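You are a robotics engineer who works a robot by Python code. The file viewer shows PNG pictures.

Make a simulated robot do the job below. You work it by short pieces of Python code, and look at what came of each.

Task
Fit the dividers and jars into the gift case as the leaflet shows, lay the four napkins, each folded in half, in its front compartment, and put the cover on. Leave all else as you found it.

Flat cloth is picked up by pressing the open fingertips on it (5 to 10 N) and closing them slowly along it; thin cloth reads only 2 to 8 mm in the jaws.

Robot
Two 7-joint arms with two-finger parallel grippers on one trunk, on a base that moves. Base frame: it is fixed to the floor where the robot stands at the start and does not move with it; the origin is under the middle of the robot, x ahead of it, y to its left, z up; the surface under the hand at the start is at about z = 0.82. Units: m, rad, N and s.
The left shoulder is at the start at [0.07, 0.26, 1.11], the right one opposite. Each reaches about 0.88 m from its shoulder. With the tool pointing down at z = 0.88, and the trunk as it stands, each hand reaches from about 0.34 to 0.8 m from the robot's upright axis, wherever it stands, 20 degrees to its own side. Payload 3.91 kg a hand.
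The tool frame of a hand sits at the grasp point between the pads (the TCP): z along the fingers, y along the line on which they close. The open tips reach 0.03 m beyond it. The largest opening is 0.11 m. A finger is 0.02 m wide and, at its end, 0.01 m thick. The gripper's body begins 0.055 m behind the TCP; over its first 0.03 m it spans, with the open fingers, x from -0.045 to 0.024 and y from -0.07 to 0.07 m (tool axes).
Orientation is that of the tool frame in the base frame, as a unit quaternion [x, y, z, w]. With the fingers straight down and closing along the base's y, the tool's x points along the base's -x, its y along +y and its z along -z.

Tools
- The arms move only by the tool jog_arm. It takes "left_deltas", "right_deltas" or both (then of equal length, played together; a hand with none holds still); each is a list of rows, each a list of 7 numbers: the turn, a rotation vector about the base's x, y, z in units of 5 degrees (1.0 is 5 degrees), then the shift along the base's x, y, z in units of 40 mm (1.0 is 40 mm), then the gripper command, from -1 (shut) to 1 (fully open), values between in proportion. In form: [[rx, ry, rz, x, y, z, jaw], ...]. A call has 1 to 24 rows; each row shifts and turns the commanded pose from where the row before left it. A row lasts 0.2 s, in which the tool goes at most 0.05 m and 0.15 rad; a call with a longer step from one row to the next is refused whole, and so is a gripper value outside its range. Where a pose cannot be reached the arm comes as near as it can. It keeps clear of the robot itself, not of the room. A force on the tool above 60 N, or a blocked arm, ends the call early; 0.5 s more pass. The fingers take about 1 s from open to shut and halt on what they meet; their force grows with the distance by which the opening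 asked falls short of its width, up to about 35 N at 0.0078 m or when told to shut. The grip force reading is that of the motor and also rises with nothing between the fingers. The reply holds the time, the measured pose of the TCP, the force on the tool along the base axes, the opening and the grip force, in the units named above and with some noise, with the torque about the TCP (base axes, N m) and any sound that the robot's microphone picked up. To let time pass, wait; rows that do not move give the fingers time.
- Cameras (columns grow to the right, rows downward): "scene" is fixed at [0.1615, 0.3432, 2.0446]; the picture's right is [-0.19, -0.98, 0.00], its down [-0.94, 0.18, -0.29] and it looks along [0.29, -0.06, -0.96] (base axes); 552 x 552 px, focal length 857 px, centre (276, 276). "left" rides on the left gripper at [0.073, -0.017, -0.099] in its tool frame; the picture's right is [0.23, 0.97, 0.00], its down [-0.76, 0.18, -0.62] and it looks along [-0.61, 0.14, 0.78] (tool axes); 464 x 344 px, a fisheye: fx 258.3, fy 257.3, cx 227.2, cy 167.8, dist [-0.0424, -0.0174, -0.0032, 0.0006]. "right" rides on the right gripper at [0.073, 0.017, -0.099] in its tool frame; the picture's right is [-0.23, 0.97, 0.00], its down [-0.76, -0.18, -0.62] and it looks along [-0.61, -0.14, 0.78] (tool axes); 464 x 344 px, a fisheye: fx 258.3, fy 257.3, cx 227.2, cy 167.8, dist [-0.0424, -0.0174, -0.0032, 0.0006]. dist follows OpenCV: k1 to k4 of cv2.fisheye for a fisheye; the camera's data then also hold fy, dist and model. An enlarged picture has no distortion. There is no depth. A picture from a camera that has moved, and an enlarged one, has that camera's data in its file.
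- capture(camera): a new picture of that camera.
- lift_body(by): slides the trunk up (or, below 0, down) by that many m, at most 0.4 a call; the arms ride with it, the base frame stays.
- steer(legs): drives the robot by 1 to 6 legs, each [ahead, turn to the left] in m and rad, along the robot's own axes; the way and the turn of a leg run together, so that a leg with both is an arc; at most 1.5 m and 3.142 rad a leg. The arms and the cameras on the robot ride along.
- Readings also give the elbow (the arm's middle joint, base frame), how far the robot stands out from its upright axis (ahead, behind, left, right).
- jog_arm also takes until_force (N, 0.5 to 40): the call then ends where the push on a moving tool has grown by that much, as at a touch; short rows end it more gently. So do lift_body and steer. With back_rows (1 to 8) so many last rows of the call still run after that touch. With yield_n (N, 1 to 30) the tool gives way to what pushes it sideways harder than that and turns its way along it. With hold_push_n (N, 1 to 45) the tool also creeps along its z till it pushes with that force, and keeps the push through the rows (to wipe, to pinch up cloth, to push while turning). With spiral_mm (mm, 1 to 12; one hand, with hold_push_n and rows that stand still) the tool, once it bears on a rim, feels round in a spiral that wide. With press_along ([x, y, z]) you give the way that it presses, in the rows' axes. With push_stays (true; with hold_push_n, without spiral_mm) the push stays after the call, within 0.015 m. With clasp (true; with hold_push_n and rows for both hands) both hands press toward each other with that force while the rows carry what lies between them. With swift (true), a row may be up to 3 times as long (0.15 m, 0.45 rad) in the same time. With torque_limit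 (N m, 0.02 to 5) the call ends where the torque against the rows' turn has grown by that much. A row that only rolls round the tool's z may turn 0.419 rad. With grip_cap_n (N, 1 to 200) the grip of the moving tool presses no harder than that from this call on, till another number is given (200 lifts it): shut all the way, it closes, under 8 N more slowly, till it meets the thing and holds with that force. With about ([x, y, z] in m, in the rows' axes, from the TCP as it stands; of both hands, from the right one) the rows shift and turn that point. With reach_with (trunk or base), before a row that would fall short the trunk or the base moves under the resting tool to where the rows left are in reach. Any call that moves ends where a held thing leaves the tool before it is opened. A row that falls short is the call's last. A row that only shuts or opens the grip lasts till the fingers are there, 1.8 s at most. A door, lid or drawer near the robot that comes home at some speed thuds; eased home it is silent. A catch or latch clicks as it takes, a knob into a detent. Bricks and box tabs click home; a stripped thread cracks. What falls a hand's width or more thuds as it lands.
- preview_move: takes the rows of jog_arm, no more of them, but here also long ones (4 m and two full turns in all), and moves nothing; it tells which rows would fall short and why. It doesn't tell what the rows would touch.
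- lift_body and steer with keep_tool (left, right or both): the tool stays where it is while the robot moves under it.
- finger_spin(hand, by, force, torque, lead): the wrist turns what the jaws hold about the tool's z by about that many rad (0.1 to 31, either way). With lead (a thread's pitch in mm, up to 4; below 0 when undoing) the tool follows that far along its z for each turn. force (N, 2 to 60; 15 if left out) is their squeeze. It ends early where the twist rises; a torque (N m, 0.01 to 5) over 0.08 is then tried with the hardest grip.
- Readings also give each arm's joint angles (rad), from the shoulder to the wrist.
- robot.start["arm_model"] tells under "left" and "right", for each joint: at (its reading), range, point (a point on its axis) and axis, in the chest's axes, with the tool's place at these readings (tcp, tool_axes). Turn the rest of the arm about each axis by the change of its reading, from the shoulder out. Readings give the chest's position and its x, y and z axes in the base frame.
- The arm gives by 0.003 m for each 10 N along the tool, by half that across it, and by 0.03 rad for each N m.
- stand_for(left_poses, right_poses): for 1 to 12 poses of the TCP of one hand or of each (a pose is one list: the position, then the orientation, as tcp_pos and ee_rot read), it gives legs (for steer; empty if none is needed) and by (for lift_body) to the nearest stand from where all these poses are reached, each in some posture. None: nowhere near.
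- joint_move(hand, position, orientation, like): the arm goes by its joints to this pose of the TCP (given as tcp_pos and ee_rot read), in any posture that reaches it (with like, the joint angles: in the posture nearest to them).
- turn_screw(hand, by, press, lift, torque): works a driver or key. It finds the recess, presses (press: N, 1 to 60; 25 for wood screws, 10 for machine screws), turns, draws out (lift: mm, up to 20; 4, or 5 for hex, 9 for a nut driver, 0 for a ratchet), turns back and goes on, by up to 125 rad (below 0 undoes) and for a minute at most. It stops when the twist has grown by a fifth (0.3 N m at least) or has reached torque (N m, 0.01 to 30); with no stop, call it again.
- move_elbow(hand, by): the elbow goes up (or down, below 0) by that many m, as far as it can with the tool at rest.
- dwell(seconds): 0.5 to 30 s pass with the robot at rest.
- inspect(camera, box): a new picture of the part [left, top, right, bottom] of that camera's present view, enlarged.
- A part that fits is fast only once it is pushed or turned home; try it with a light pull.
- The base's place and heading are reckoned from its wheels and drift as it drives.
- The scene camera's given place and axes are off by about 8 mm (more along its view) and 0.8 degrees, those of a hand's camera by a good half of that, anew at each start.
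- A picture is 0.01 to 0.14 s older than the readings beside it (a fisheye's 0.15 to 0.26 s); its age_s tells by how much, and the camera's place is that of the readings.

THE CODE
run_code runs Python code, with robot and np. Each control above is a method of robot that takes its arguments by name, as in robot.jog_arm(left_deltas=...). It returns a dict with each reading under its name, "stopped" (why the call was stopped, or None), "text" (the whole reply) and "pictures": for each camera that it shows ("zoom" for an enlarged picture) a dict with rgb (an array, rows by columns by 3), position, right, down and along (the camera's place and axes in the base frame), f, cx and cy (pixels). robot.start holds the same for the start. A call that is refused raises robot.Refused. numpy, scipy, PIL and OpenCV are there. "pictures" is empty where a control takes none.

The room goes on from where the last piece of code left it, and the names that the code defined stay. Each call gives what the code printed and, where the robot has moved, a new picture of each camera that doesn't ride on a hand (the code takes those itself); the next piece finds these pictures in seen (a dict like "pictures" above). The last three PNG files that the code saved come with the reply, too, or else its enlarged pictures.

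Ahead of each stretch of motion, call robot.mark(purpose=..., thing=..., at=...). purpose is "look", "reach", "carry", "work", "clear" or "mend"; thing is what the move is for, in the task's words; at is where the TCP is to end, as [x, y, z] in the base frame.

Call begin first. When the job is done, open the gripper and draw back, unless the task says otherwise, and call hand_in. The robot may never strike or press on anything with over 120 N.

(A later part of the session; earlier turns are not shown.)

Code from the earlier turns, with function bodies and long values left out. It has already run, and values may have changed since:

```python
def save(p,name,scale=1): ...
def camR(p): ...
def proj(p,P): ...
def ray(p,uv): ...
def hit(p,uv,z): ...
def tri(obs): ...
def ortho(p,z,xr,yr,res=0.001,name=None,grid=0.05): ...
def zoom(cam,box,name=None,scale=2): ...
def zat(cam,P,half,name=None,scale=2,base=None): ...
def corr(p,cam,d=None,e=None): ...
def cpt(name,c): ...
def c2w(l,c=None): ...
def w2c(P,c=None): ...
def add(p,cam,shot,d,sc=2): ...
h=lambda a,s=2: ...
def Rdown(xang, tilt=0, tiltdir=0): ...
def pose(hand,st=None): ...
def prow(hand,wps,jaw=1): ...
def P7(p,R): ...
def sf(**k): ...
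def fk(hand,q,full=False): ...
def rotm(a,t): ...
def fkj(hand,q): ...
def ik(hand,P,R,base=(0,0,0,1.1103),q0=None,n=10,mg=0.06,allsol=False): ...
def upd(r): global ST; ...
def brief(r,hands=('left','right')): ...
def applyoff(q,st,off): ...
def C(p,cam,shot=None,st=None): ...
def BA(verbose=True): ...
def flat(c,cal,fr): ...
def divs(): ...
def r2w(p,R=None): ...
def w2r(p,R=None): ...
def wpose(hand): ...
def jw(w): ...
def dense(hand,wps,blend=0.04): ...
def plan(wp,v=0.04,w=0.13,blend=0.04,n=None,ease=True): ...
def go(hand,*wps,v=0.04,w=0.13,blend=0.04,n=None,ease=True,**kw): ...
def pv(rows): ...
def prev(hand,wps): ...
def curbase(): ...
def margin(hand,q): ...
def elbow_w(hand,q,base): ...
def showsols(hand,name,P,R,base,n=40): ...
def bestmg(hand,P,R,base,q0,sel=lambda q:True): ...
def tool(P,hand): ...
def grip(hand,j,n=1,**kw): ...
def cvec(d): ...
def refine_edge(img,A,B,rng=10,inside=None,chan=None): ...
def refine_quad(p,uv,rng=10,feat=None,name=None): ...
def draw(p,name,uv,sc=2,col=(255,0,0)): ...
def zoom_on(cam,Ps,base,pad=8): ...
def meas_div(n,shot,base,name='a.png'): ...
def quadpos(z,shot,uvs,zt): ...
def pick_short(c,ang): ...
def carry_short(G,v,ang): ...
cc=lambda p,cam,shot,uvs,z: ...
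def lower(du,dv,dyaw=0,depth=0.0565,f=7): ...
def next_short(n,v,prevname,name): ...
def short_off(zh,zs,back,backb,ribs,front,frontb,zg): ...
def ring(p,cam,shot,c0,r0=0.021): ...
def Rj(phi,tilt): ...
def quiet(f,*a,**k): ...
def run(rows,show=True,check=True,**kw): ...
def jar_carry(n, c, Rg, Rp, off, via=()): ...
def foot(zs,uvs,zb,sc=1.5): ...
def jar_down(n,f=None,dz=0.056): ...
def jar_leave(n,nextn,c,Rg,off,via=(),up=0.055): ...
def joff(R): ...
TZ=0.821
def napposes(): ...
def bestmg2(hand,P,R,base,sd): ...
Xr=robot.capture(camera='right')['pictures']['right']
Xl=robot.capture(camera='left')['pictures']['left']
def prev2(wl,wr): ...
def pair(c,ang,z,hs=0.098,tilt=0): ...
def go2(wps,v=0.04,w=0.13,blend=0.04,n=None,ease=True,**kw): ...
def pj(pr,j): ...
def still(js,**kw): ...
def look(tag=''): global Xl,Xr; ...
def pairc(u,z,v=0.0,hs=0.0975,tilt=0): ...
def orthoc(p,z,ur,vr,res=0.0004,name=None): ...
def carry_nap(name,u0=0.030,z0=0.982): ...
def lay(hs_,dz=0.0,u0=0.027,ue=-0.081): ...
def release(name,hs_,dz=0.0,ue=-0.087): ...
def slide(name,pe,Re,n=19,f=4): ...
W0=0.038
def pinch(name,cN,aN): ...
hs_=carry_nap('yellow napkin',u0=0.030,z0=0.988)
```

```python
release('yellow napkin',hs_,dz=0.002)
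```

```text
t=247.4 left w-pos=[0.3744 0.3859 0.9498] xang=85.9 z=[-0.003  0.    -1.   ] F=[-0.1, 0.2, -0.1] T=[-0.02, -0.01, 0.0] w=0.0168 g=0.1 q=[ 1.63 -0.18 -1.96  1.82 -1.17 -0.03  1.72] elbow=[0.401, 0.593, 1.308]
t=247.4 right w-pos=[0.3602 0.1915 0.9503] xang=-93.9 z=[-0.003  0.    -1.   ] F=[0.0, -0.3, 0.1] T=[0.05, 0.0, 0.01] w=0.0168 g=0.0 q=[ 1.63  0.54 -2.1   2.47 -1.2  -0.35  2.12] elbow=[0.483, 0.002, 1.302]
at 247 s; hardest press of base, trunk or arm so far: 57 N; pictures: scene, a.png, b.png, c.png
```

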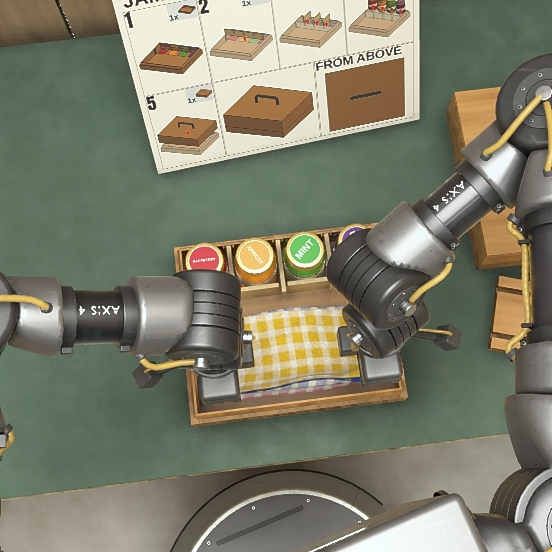

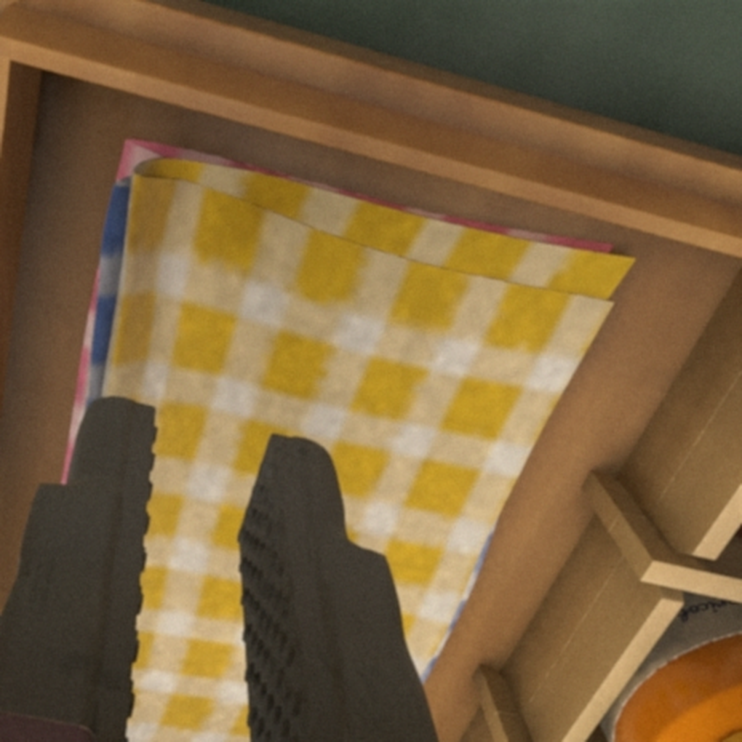

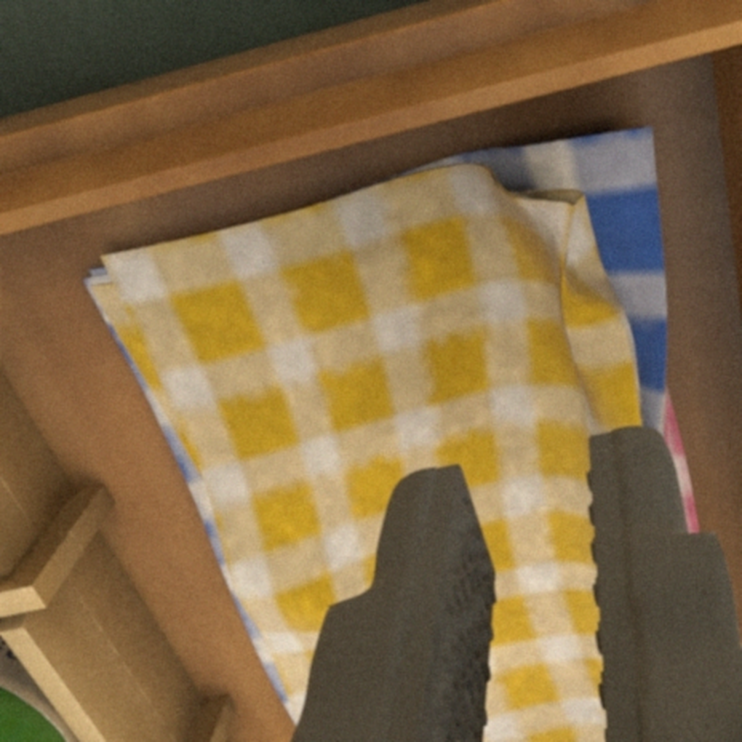

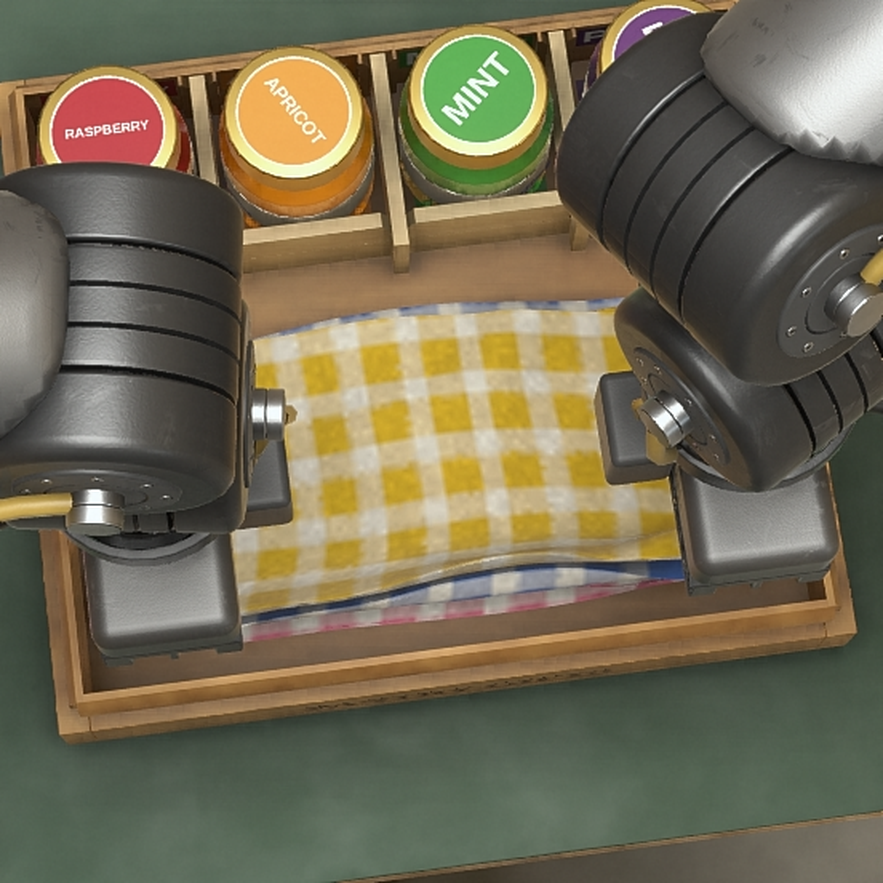

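```python
ZRa=zoom('right',[110,35,270,195]); ZLa=zoom('left',[180,30,350,200])
pr_=np.array([0.655,0.833,0.8535]); Rr_=Rdown(12,32,12)
robot.mark(purpose='reach',thing='red napkin',at=[float(x) for x in pr_])
rows=plan({'left':[((0.42,0.55,0.96),Rdown(62,8,12),jw(0.07)),(pr_+[-0.025,-0.006,0.055],Rr_,1.0),(pr_,Rr_,1.0)],
           'right':[((0.39,0.22,0.97),Rdown(-94),jw(W0)),((0.44,0.30,0.99),Rdown(-94),jw(W0)),((0.447,0.33,0.99),Rdown(-94),jw(W0))]},blend=0.035)
r=run(rows)
look()
ortho(C(Xl,'left'),TZ+0.001,(0.5,0.9),(0.65,1.08),0.0005,'a.png')
pv(plan({'left':[((0.374,0.565,0.8535),Rdown(16,12,16),1.0)]},v=0.02))
ZSa=zoom('scene',[300,290,420,410],'c.png',1.8); save(ZRa,'b.png',1.8)
```

```text
t=251.1 left w-pos=[0.6543 0.8328 0.8538] xang=11.8 z=[ 0.522  0.108 -0.846] F=[-0.5, -0.2, 0.4] T=[0.0, -0.02, 0.0] w=0.1099 g=0.0 q=[ 1.37  0.46 -2.13  0.94 -0.47 -0.12 -0.94] elbow=[0.33, 0.825, 1.212]
t=251.1 right w-pos=[0.4462 0.3307 0.9905] xang=-94.1 z=[ 0.002  0.007 -1.   ] F=[0.0, -0.2, 0.5] T=[0.03, 0.0, 0.0] w=0.0380 g=0.0 q=[ 1.73  0.26 -1.97  2.03 -1.18 -0.02  2.  ] elbow=[0.495, 0.109, 1.346]
every row is in reach 21
at 251 s; hardest press of base, trunk or arm so far: 57 N; pictures: scene, a.png, c.png, b.png
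```

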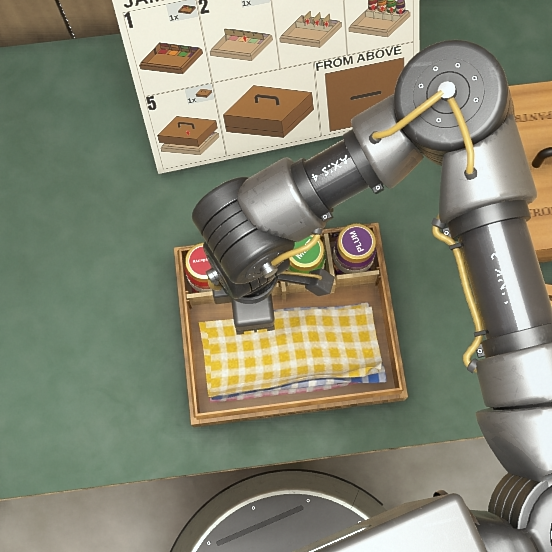

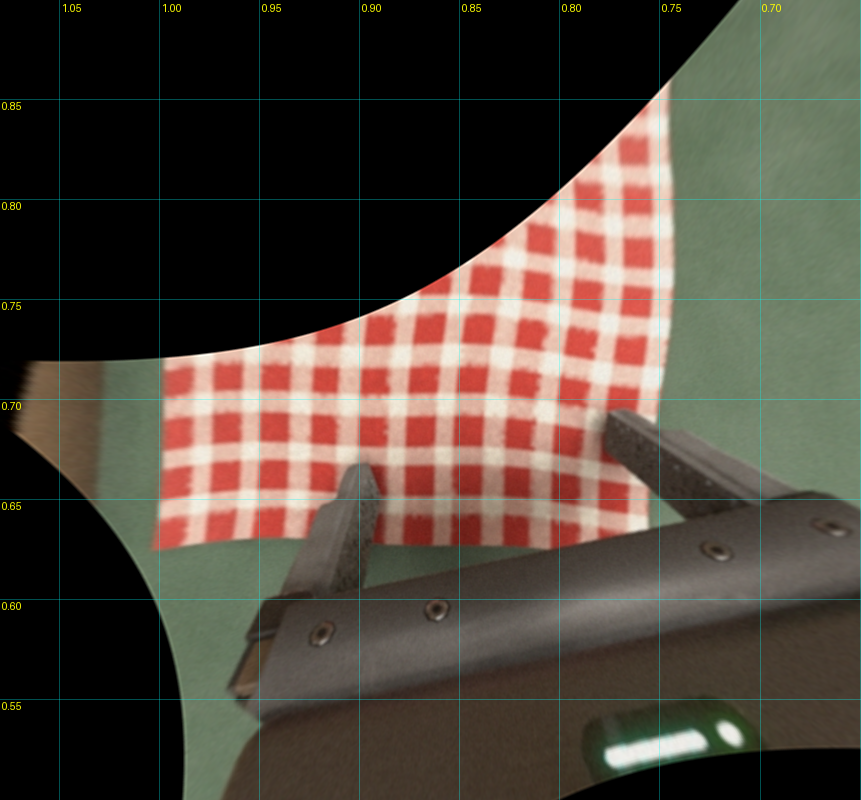

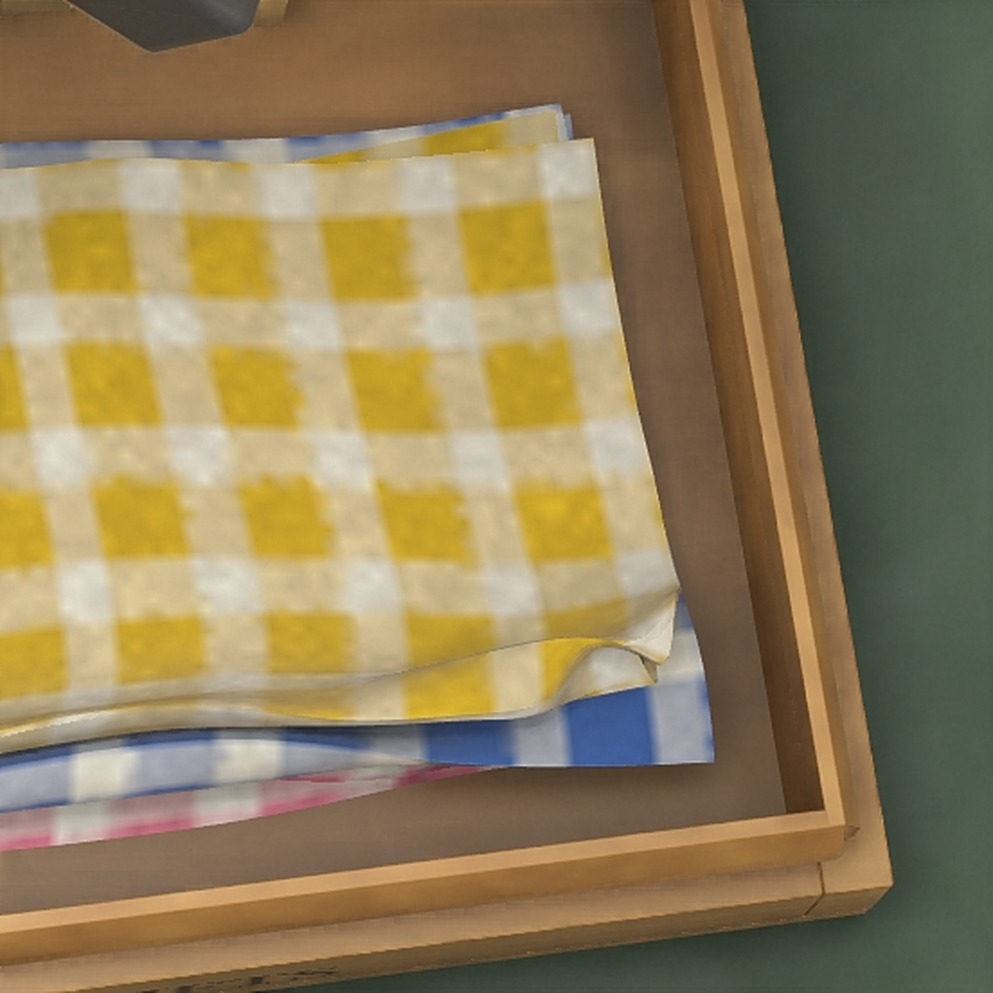

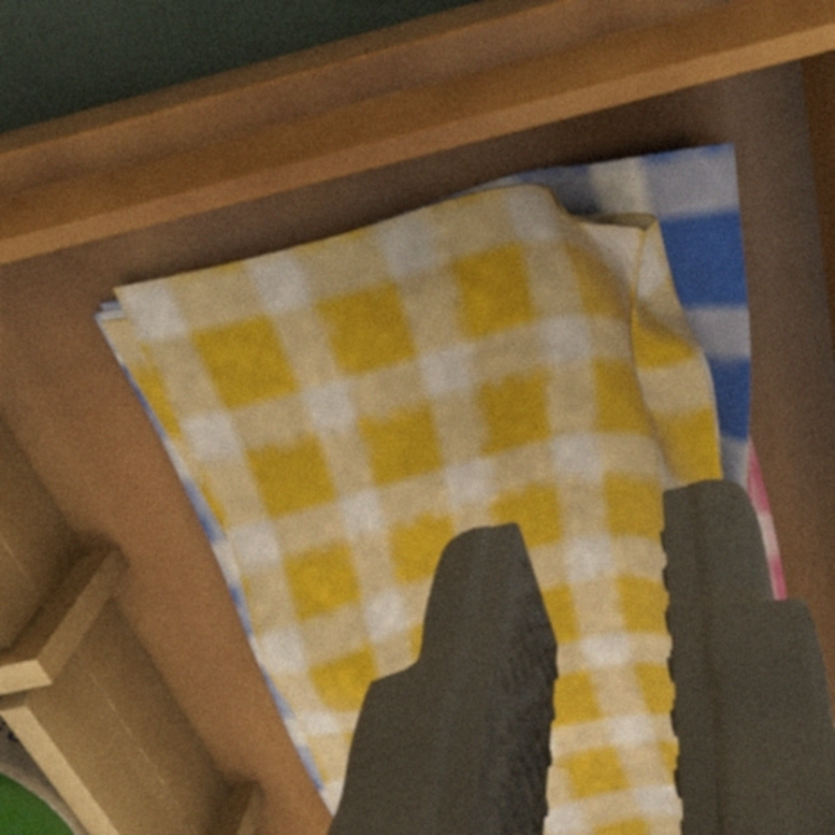

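```python
for a_,b_ in (((713,762),(734,144)),((590,640),(632,320)),((594,138),(114,287))):
    X_,e_=tri([(C(ZSa,'scene'),h(a_,1.8)),(C(ZRa,'right'),h(b_,1.8))]); print(w2c(X_).round(4),np.round(e_,4))
r=slide('red napkin',(0.374,0.565),Rdown(14,12,14),n=21)
look()
```

```text
[-0.1039 -0.1267  0.0186] [0.0012 0.0012]
[-0.0826 -0.1076  0.0339] [0.0012 0.0012]
[ 0.0094 -0.1259  0.0107] [0.0008 0.0008]
t=252.0 left w-pos=[0.6559 0.8333 0.8511] xang=11.7 z=[ 0.522  0.11  -0.846] F=[-0.1, 0.0, 0.2] T=[-0.02, 0.01, 0.0] w=0.1099 g=0.0 q=[ 1.36  0.45 -2.13  0.92 -0.47 -0.12 -0.94] elbow=[0.331, 0.822, 1.21]
t=257.2 left w-pos=[0.3823 0.5667 0.8517] xang=14.5 z=[ 0.208  0.051 -0.977] F=[4.0, 1.2, 6.2] T=[0.12, -0.06, -0.04] w=0.1099 g=0.0 q=[ 1.33  0.29 -1.98  1.97 -1.24 -0.61  0.16] elbow=[0.357, 0.766, 1.197]
at 257 s; hardest press of base, trunk or arm so far: 57 N; pictures: scene, a.png, b.png
```

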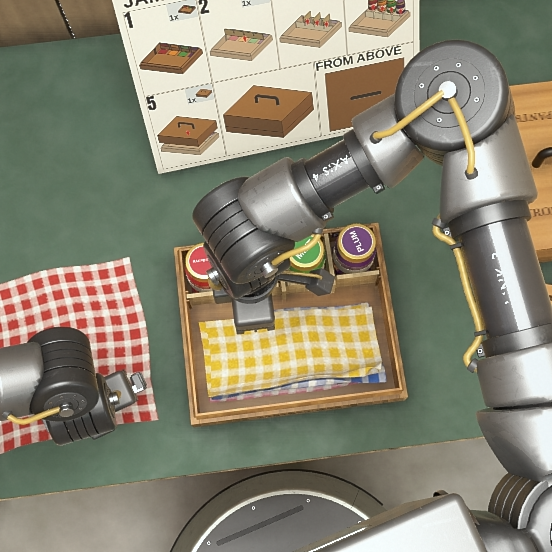

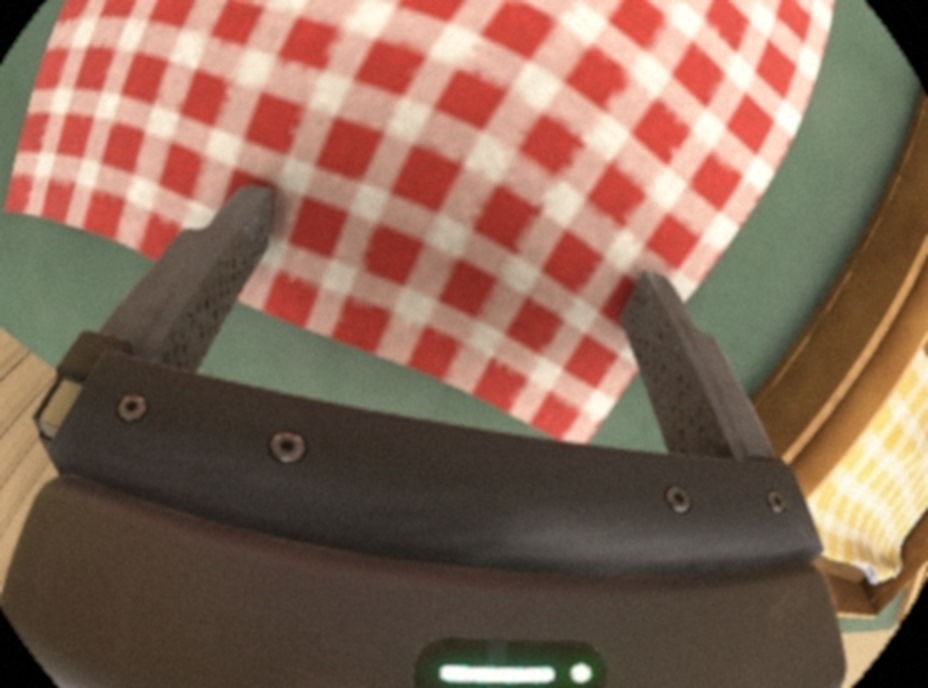

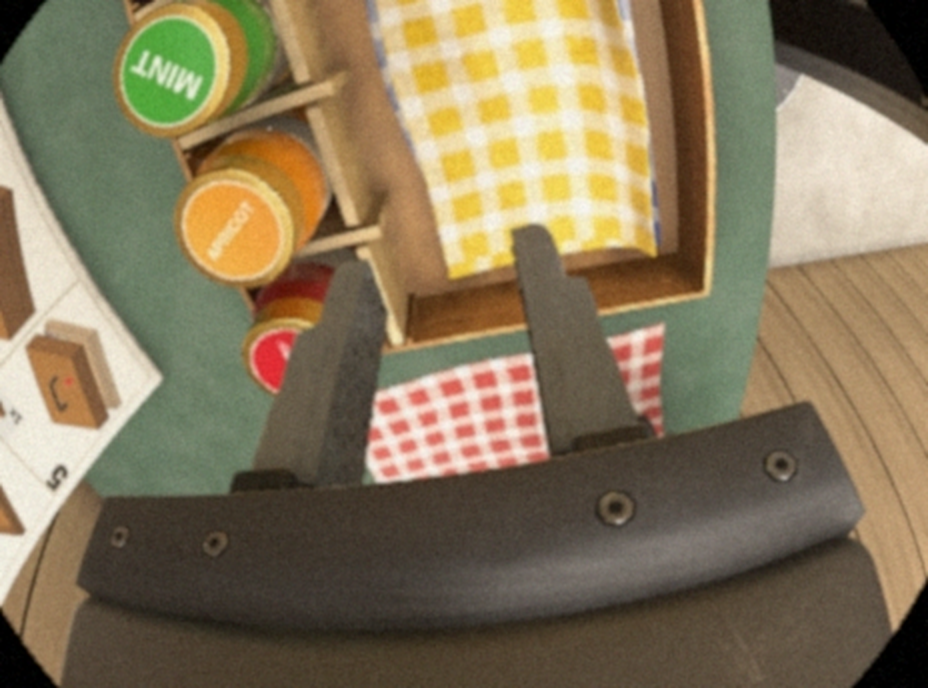

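```python
robot.mark(purpose='reach',thing='red napkin',at=[0.47,0.515,0.853])
pl,Rl=wpose('left')
rows=plan({'left':[(pl+[0,0,0.04],Rl,1.0),(pl+[0.02,0.03,0.09],Rdown(28,9,14),0.6),((0.472,0.705,0.975),Rdown(89),jw(W0))],
           'right':[((0.447,0.335,0.99),Rdown(-94),jw(W0)),((0.449,0.35,0.99),Rdown(-94),jw(W0)),((0.468,0.475,0.975),Rdown(-91),jw(W0))]},blend=0.025)
r=run(rows)
look()
ortho(C(Xl,'left'),TZ+0.001,(0.28,0.65),(0.43,0.8),0.0005,'a.png'); ortho(C(Xr,'right'),TZ+0.001,(0.28,0.65),(0.43,0.8),0.0005,'b.png')
```

```text
t=260.3 left w-pos=[0.4705 0.705  0.9722] xang=88.7 z=[ 0.003 -0.011 -1.   ] F=[-0.1, 0.0, -0.1] T=[0.0, -0.02, 0.0] w=0.0398 g=0.0 q=[ 1.65  0.56 -1.95  1.71 -1.22  0.03  0.92] elbow=[0.318, 0.856, 1.316]
t=260.3 right w-pos=[0.468  0.4752 0.974 ] xang=-90.9 z=[ 0.001 -0.007 -1.   ] F=[0.1, 0.0, 0.1] T=[0.0, 0.01, 0.0] w=0.0380 g=0.0 q=[ 1.68 -0.12 -1.97  1.5  -1.17  0.13  1.84] elbow=[0.47, 0.249, 1.328]
at 260 s; hardest press of base, trunk or arm so far: 57 N; pictures: scene, a.png, b.png
```

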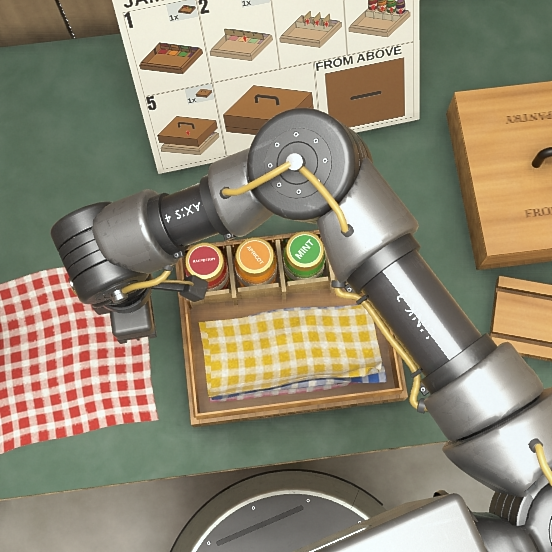

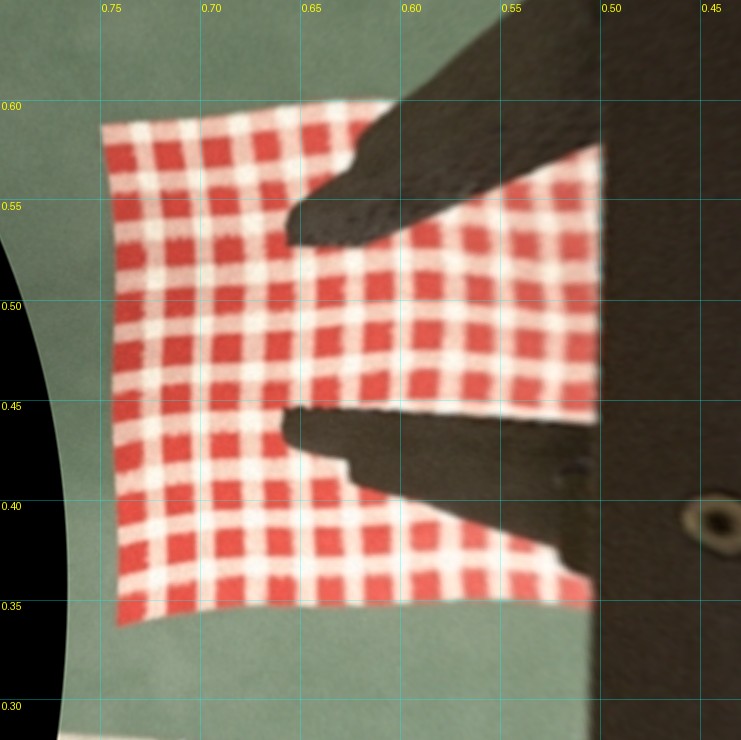

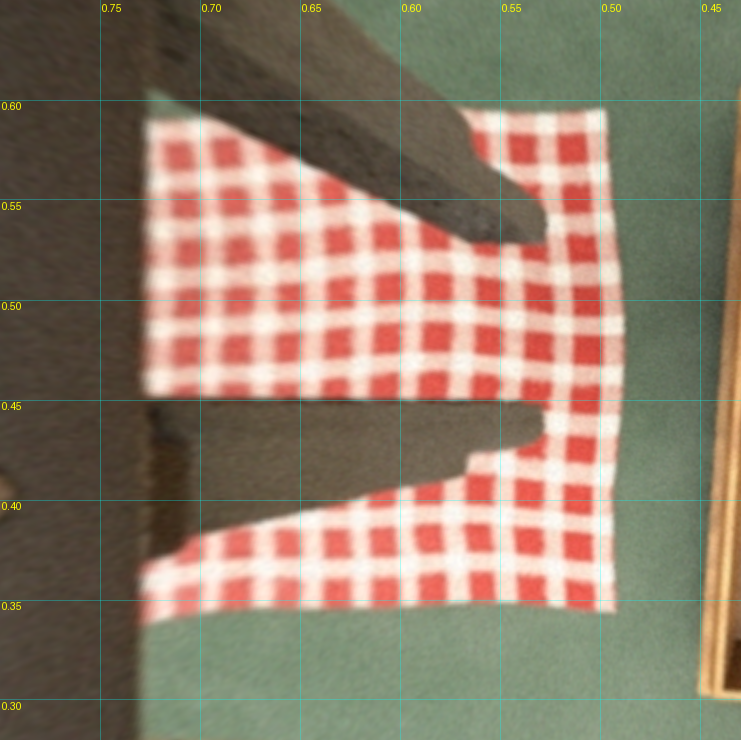

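```python
def pinch(name,cN,aN,hs=0.098):
    pr_=pair(cN,aN,0.853,hs)[1][0]
    r=go2([pj(pair(cN,aN,0.915,hs),jw(W0)),pj(pair(cN,aN,0.854,hs),jw(W0))],v=0.03,blend=0.03)
    if r is None or r['stopped']: return
    robot.mark(purpose='work',thing=name,at=[float(x) for x in pr_])
    r=still([jw(W0)]*5,hold_push_n=8)
    r=still([jw(w_) for w_ in (0.033,0.028,0.023,0.018,0.013,0,0)],hold_push_n=8,grip_cap_n=30)
    zoom('left',[170,40,300,170],'a.png',1.5); zoom('right',[150,55,280,185],'b.png',1.5)
    return r
r=pinch('red napkin',(0.468,0.6155),1.2,0.103)
```

```text
t=261.9 left w-pos=[0.4658 0.7184 0.8536] xang=91.1 z=[-0.006  0.006 -1.   ] F=[0.1, 0.0, -0.2] T=[0.01, 0.02, 0.01] w=0.0398 g=0.0 q=[ 1.44  0.52 -2.03  1.51 -1.05 -0.09  0.82] elbow=[0.323, 0.843, 1.24]
t=261.9 right w-pos=[0.47   0.5131 0.8544] xang=-88.9 z=[-0.     0.006 -1.   ] F=[-0.1, -0.1, 0.4] T=[0.02, -0.02, 0.01] w=0.0380 g=0.1 q=[ 1.44 -0.28 -2.15  1.13 -1.02  0.11  1.65] elbow=[0.44, 0.301, 1.238]
t=263.1 left w-pos=[0.4657 0.7184 0.8501] xang=91.4 z=[-0.     0.006 -1.   ] F=[0.3, 0.5, 6.1] T=[0.01, -0.02, -0.01] w=0.0373 g=1.5 q=[ 1.43  0.52 -2.03  1.5  -1.04 -0.09  0.82] elbow=[0.323, 0.842, 1.237]
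t=263.1 right w-pos=[0.4698 0.5125 0.851 ] xang=-89.1 z=[-0.     0.006 -1.   ] F=[0.2, -0.4, 11.6] T=[-0.1, 0.12, 0.04] w=0.0380 g=0.0 q=[ 1.43 -0.28 -2.15  1.12 -1.02  0.11  1.64] elbow=[0.439, 0.301, 1.234]
t=266.1 left w-pos=[0.4641 0.7176 0.8501] xang=91.4 z=[ 0.003  0.006 -1.   ] F=[-2.4, -1.1, 7.8] T=[0.04, 0.13, 0.02] w=0.0018 g=34.8 q=[ 1.42  0.52 -2.02  1.5  -1.04 -0.1   0.82] elbow=[0.322, 0.843, 1.237]
t=266.1 right w-pos=[0.4692 0.5124 0.8511] xang=-88.8 z=[ 0.003  0.006 -1.   ] F=[-1.0, 0.3, 10.2] T=[-0.06, 0.06, -0.04] w=0.0018 g=34.9 q=[ 1.43 -0.28 -2.15  1.12 -1.02  0.1   1.64] elbow=[0.439, 0.301, 1.234]
at 266 s; hardest press of base, trunk or arm so far: 57 N; pictures: scene, a.png, b.png
```

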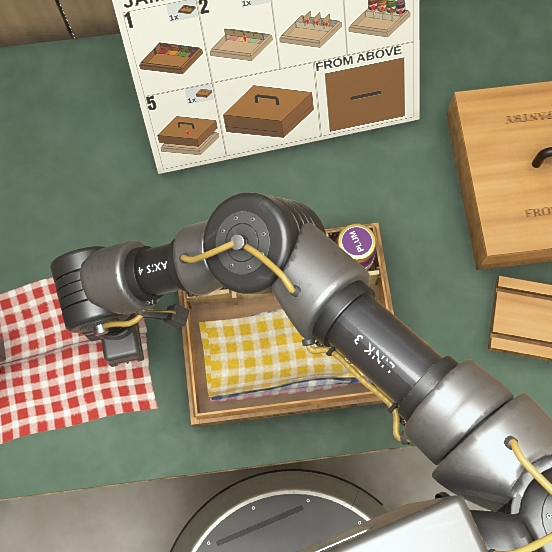

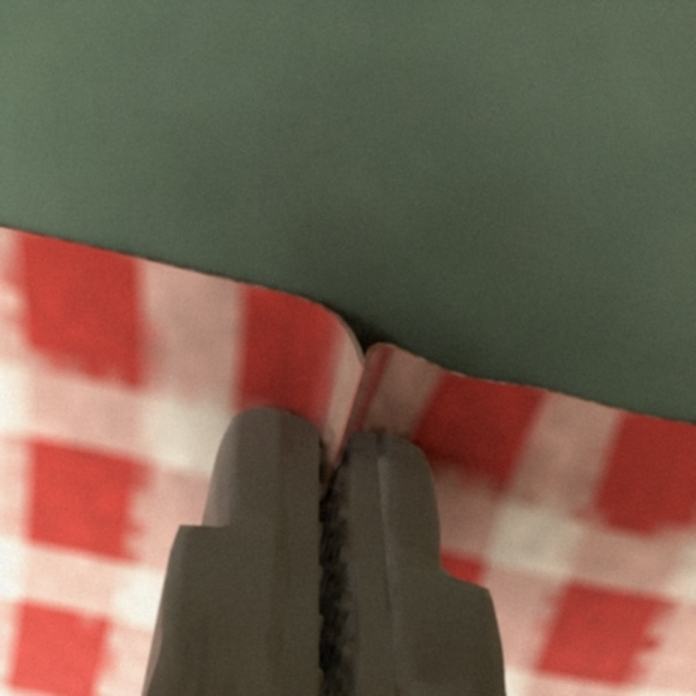

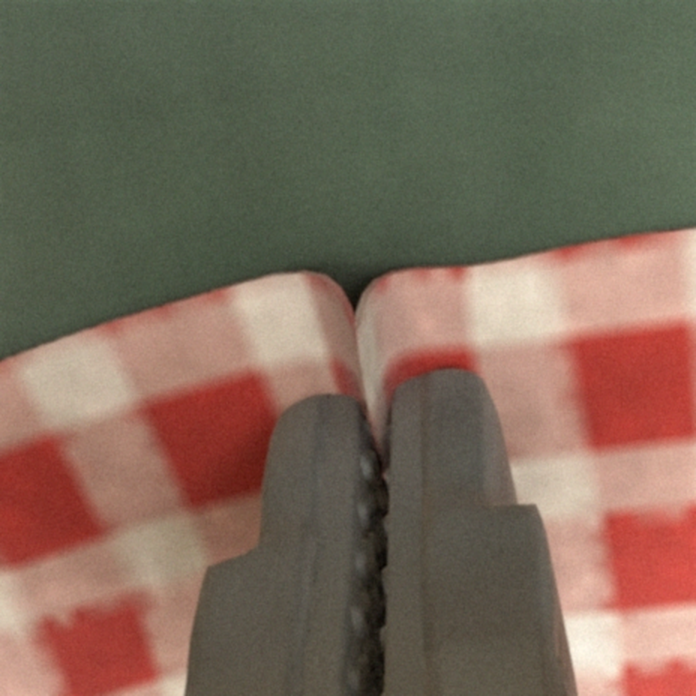

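```python
hs_=carry_nap('red napkin',u0=0.029,z0=0.992)
prev2([pairc(-0.089,0.883,hs=hs_)[0],pairc(-0.097,0.903,hs=hs_)[0],pairc(-0.07,0.95,hs=hs_)[0]],[pairc(-0.089,0.883,hs=hs_)[1],pairc(-0.097,0.903,hs=hs_)[1],pairc(-0.07,0.95,hs=hs_)[1]])
```

```text
t=271.0 left w-pos=[0.4792 0.3837 0.9883] xang=85.8 z=[-0.003 -0.003 -1.   ] F=[0.0, 0.2, -0.1] T=[-0.05, 0.0, 0.03] w=0.0018 g=34.5 q=[ 1.7  -0.2  -1.94  1.42 -1.19  0.18  1.37] elbow=[0.399, 0.584, 1.334]
t=271.0 right w-pos=[0.4643 0.179  0.988 ] xang=-94.2 z=[-0.006 -0.005 -1.   ] F=[0.0, -0.1, 0.3] T=[0.04, 0.01, 0.03] w=0.0018 g=34.6 q=[ 1.77  0.66 -2.07  2.17 -1.18 -0.07  1.72] elbow=[0.464, -0.042, 1.347]
every row is in reach
at 272 s; hardest press of base, trunk or arm so far: 57 N; pictures: scene, a.png, b.png
```

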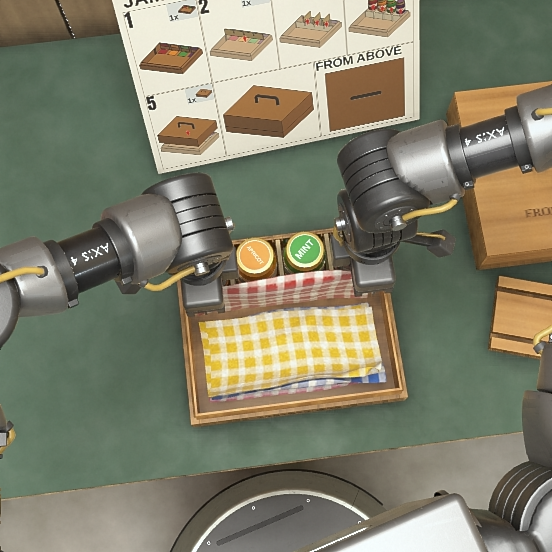

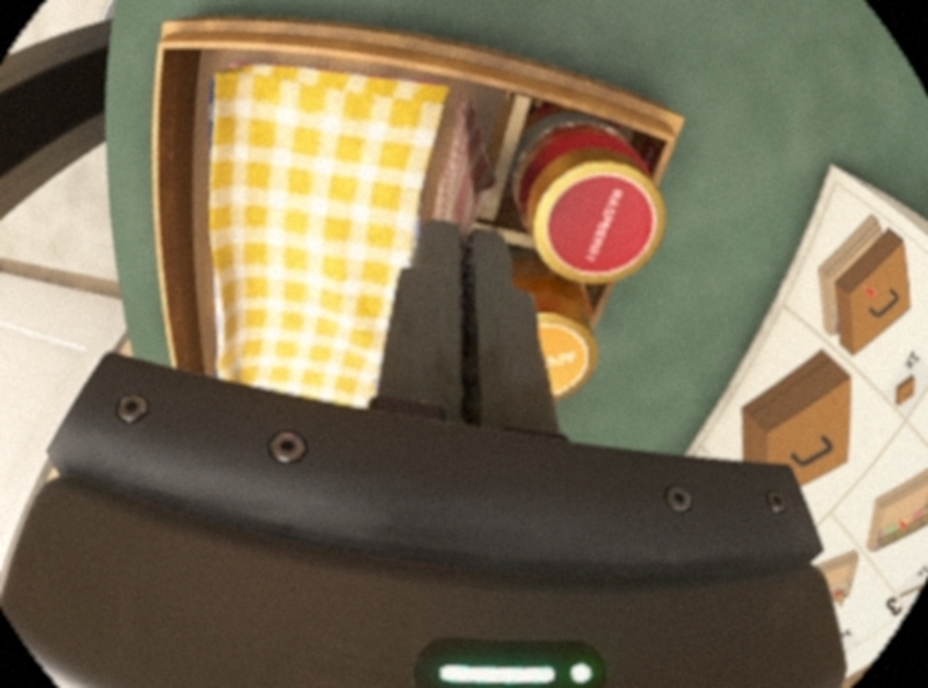

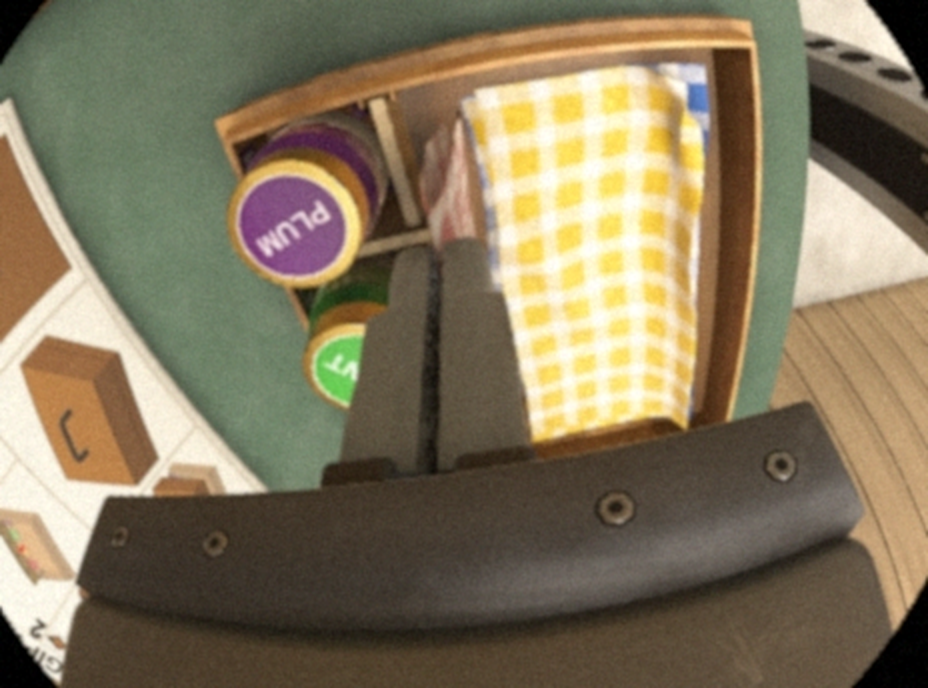

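```python
r=lay(hs_,dz=0.006,u0=0.028,ue=-0.088)
za=zoom('left',[200,50,400,250],'a.png',1.8); zb=zoom('right',[50,55,250,255],'b.png',1.8)
zc=zoom('scene',[175,260,415,430],'c.png',1.6)
```

```text
t=275.0 left w-pos=[0.3608 0.392  0.8837] xang=86.2 z=[-0.003  0.    -1.   ] F=[0.2, -0.1, -0.3] T=[0.01, 0.02, 0.03] w=0.0018 g=34.7 q=[ 1.48 -0.18 -2.04  1.76 -1.14 -0.16  1.66] elbow=[0.398, 0.592, 1.251]
t=275.0 right w-pos=[0.3469 0.1887 0.8838] xang=-94.1 z=[ 0.004 -0.002 -1.   ] F=[0.2, -0.2, 0.4] T=[0.05, 0.01, 0.03] w=0.0018 g=35.5 q=[ 1.46  0.52 -2.18  2.36 -1.13 -0.53  2.01] elbow=[0.481, 0.008, 1.242]
at 275 s; hardest press of base, trunk or arm so far: 57 N; pictures: scene, a.png, b.png, c.png
```

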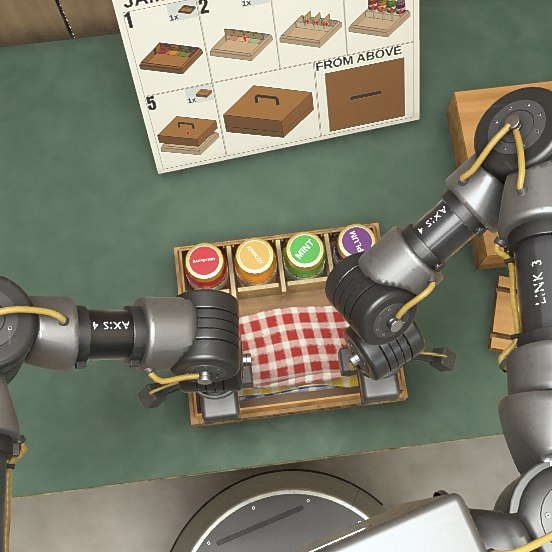

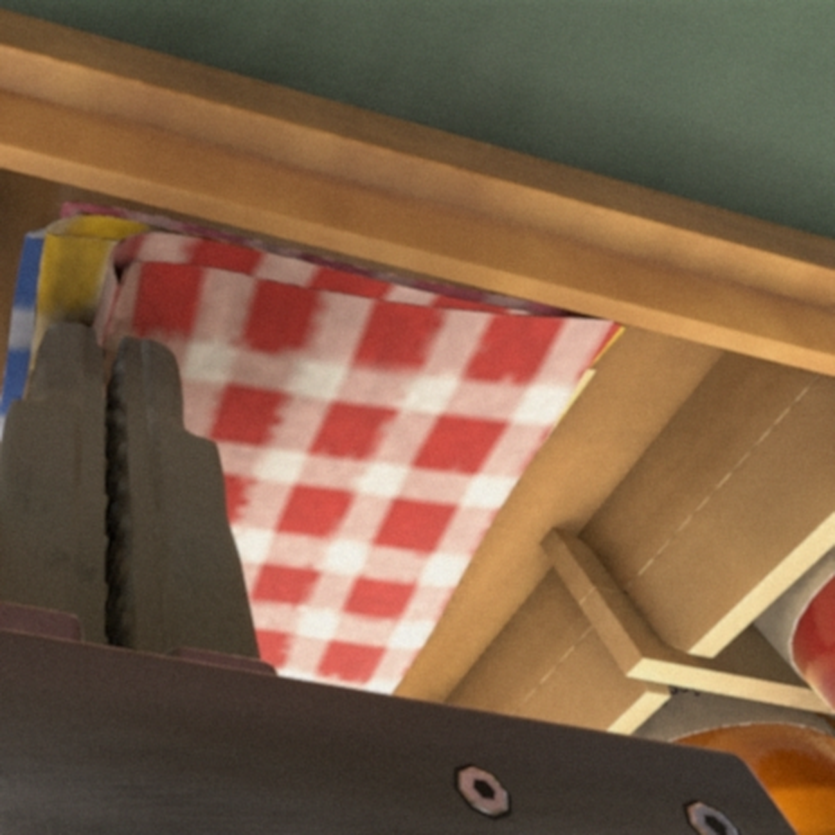

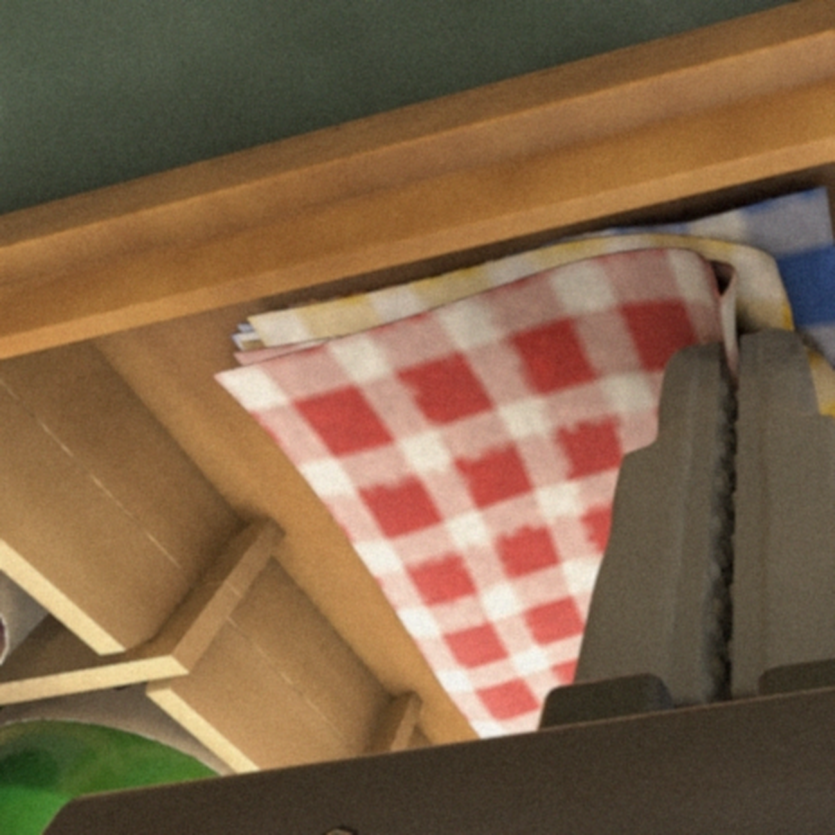

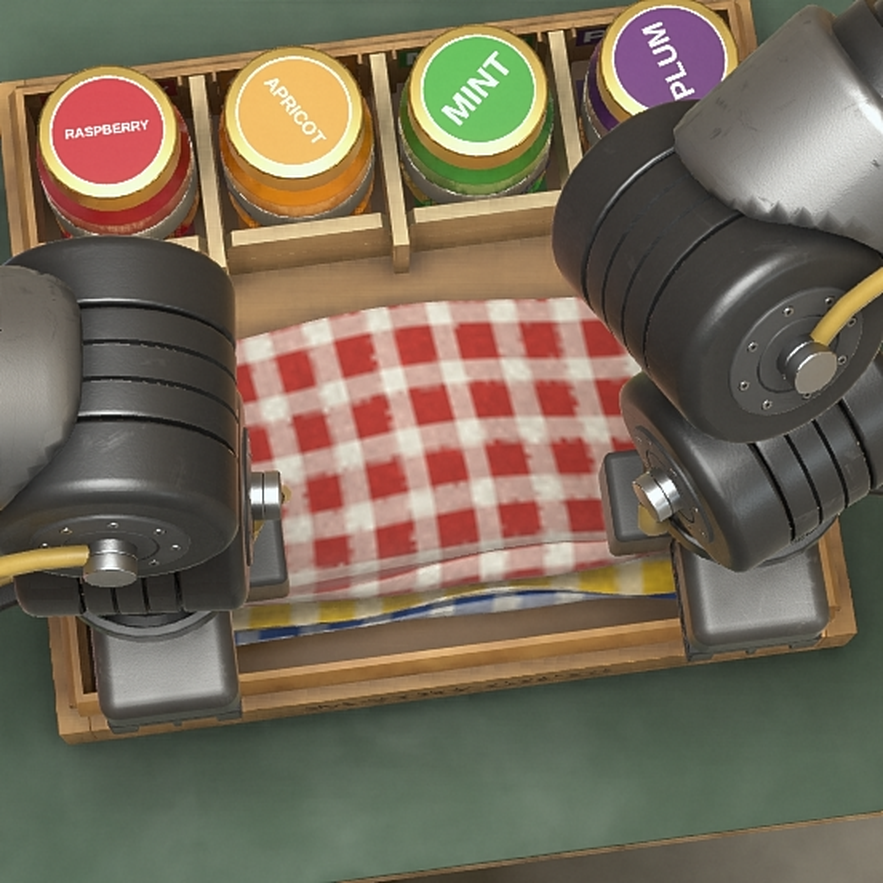

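```python
print(wpose('left')[0], wpose('right')[0], hs_)
```

```text
[0.36075538 0.39202507 0.8837    ] [0.34688481 0.1887225  0.8838    ] 0.10231667749445021
at 275 s; hardest press of base, trunk or arm so far: 57 N; pictures: none, as the robot has not moved
```

```python
release('red napkin',hs_,dz=0.006,ue=-0.088)
```

```text
t=277.5 left w-pos=[0.3727 0.3913 0.95  ] xang=86.2 z=[ 0.004 -0.002 -1.   ] F=[0.3, 0.3, -0.2] T=[-0.03, 0.05, 0.0] w=0.0168 g=0.1 q=[ 1.6  -0.16 -1.93  1.83 -1.21 -0.07  1.72] elbow=[0.401, 0.6, 1.302]
t=277.5 right w-pos=[0.3585 0.1867 0.9499] xang=-93.9 z=[ 0.002  0.004 -1.   ] F=[-0.1, -0.4, 0.2] T=[0.06, -0.02, 0.0] w=0.0168 g=0.1 q=[ 1.65  0.54 -2.15  2.48 -1.16 -0.38  2.1 ] elbow=[0.483, 0.002, 1.309]
at 278 s; hardest press of base, trunk or arm so far: 57 N; pictures: scene, a.png, b.png, c.png
```

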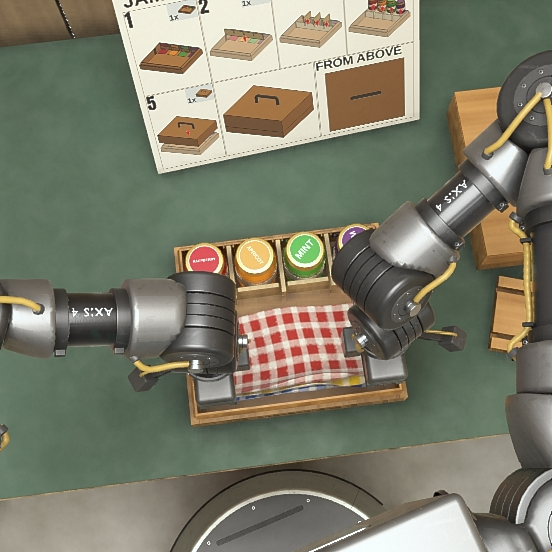

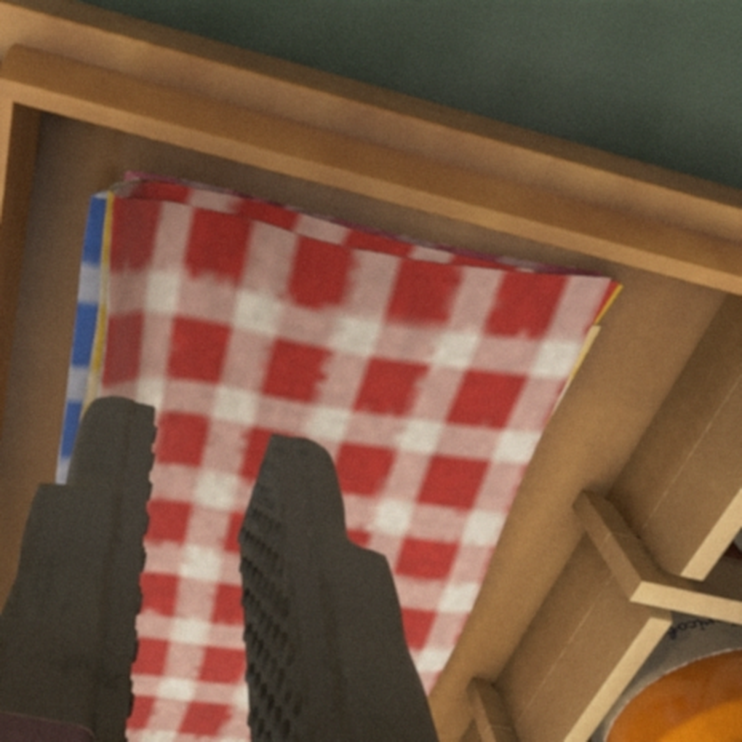

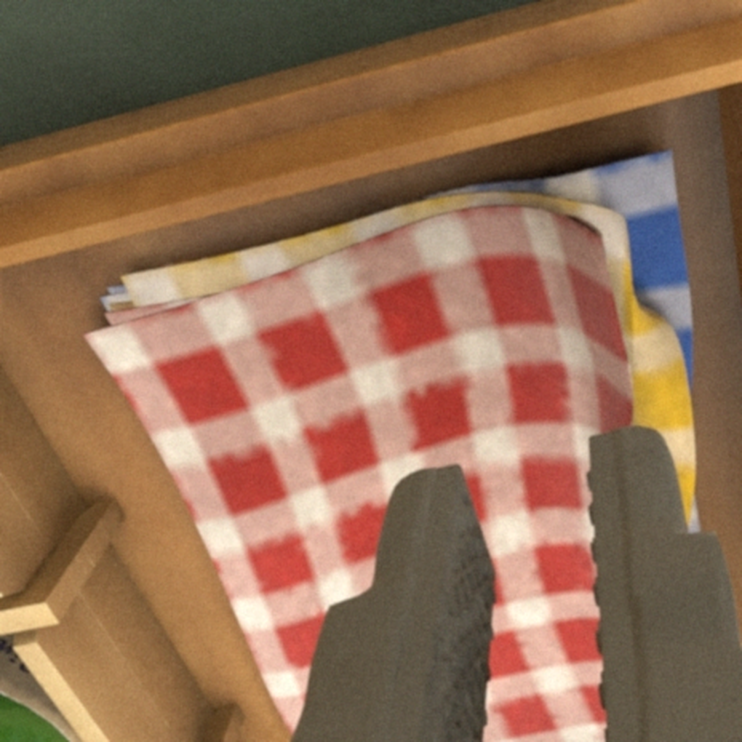

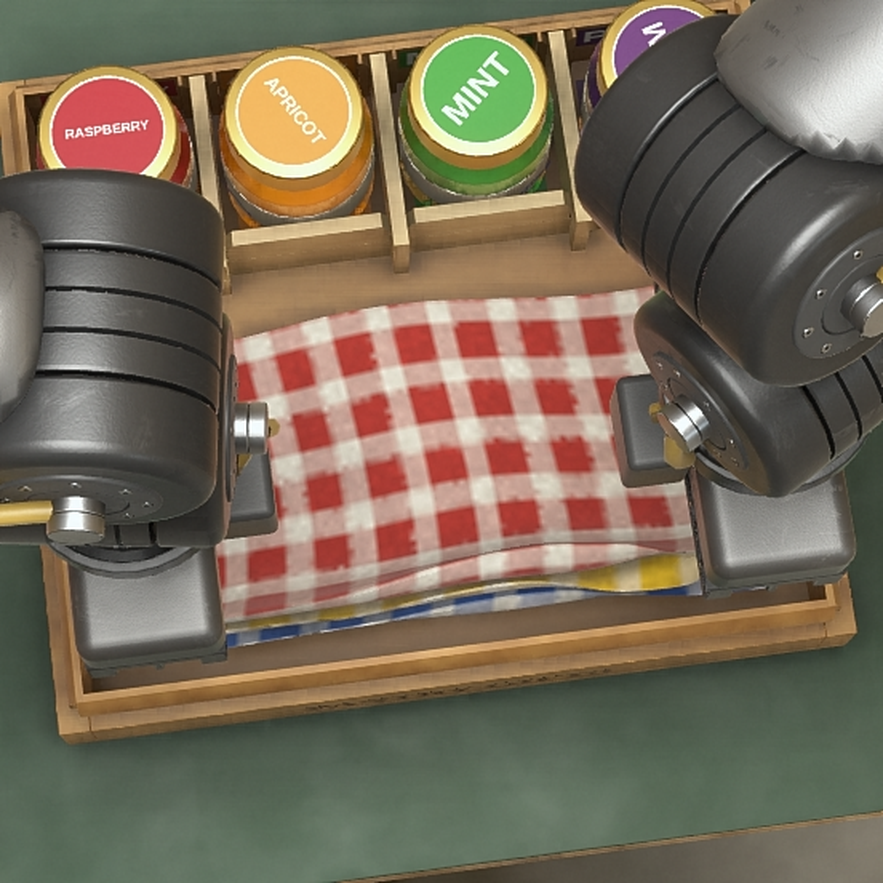

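```python
Zs=zoom('scene',[225,295,375,405],'c.png',1.6)
Zl=zoom('left',[130,30,400,344],'a.png',1.6); Zr=zoom('right',[60,30,330,344],'b.png',1.6)
print(Zs['rgb'].shape,Zl['rgb'].shape,Zr['rgb'].shape)
```

```text
(552, 552, 3) (464, 464, 3) (464, 464, 3)
at 278 s; hardest press of base, trunk or arm so far: 57 N; pictures: c.png, a.png, b.png
```

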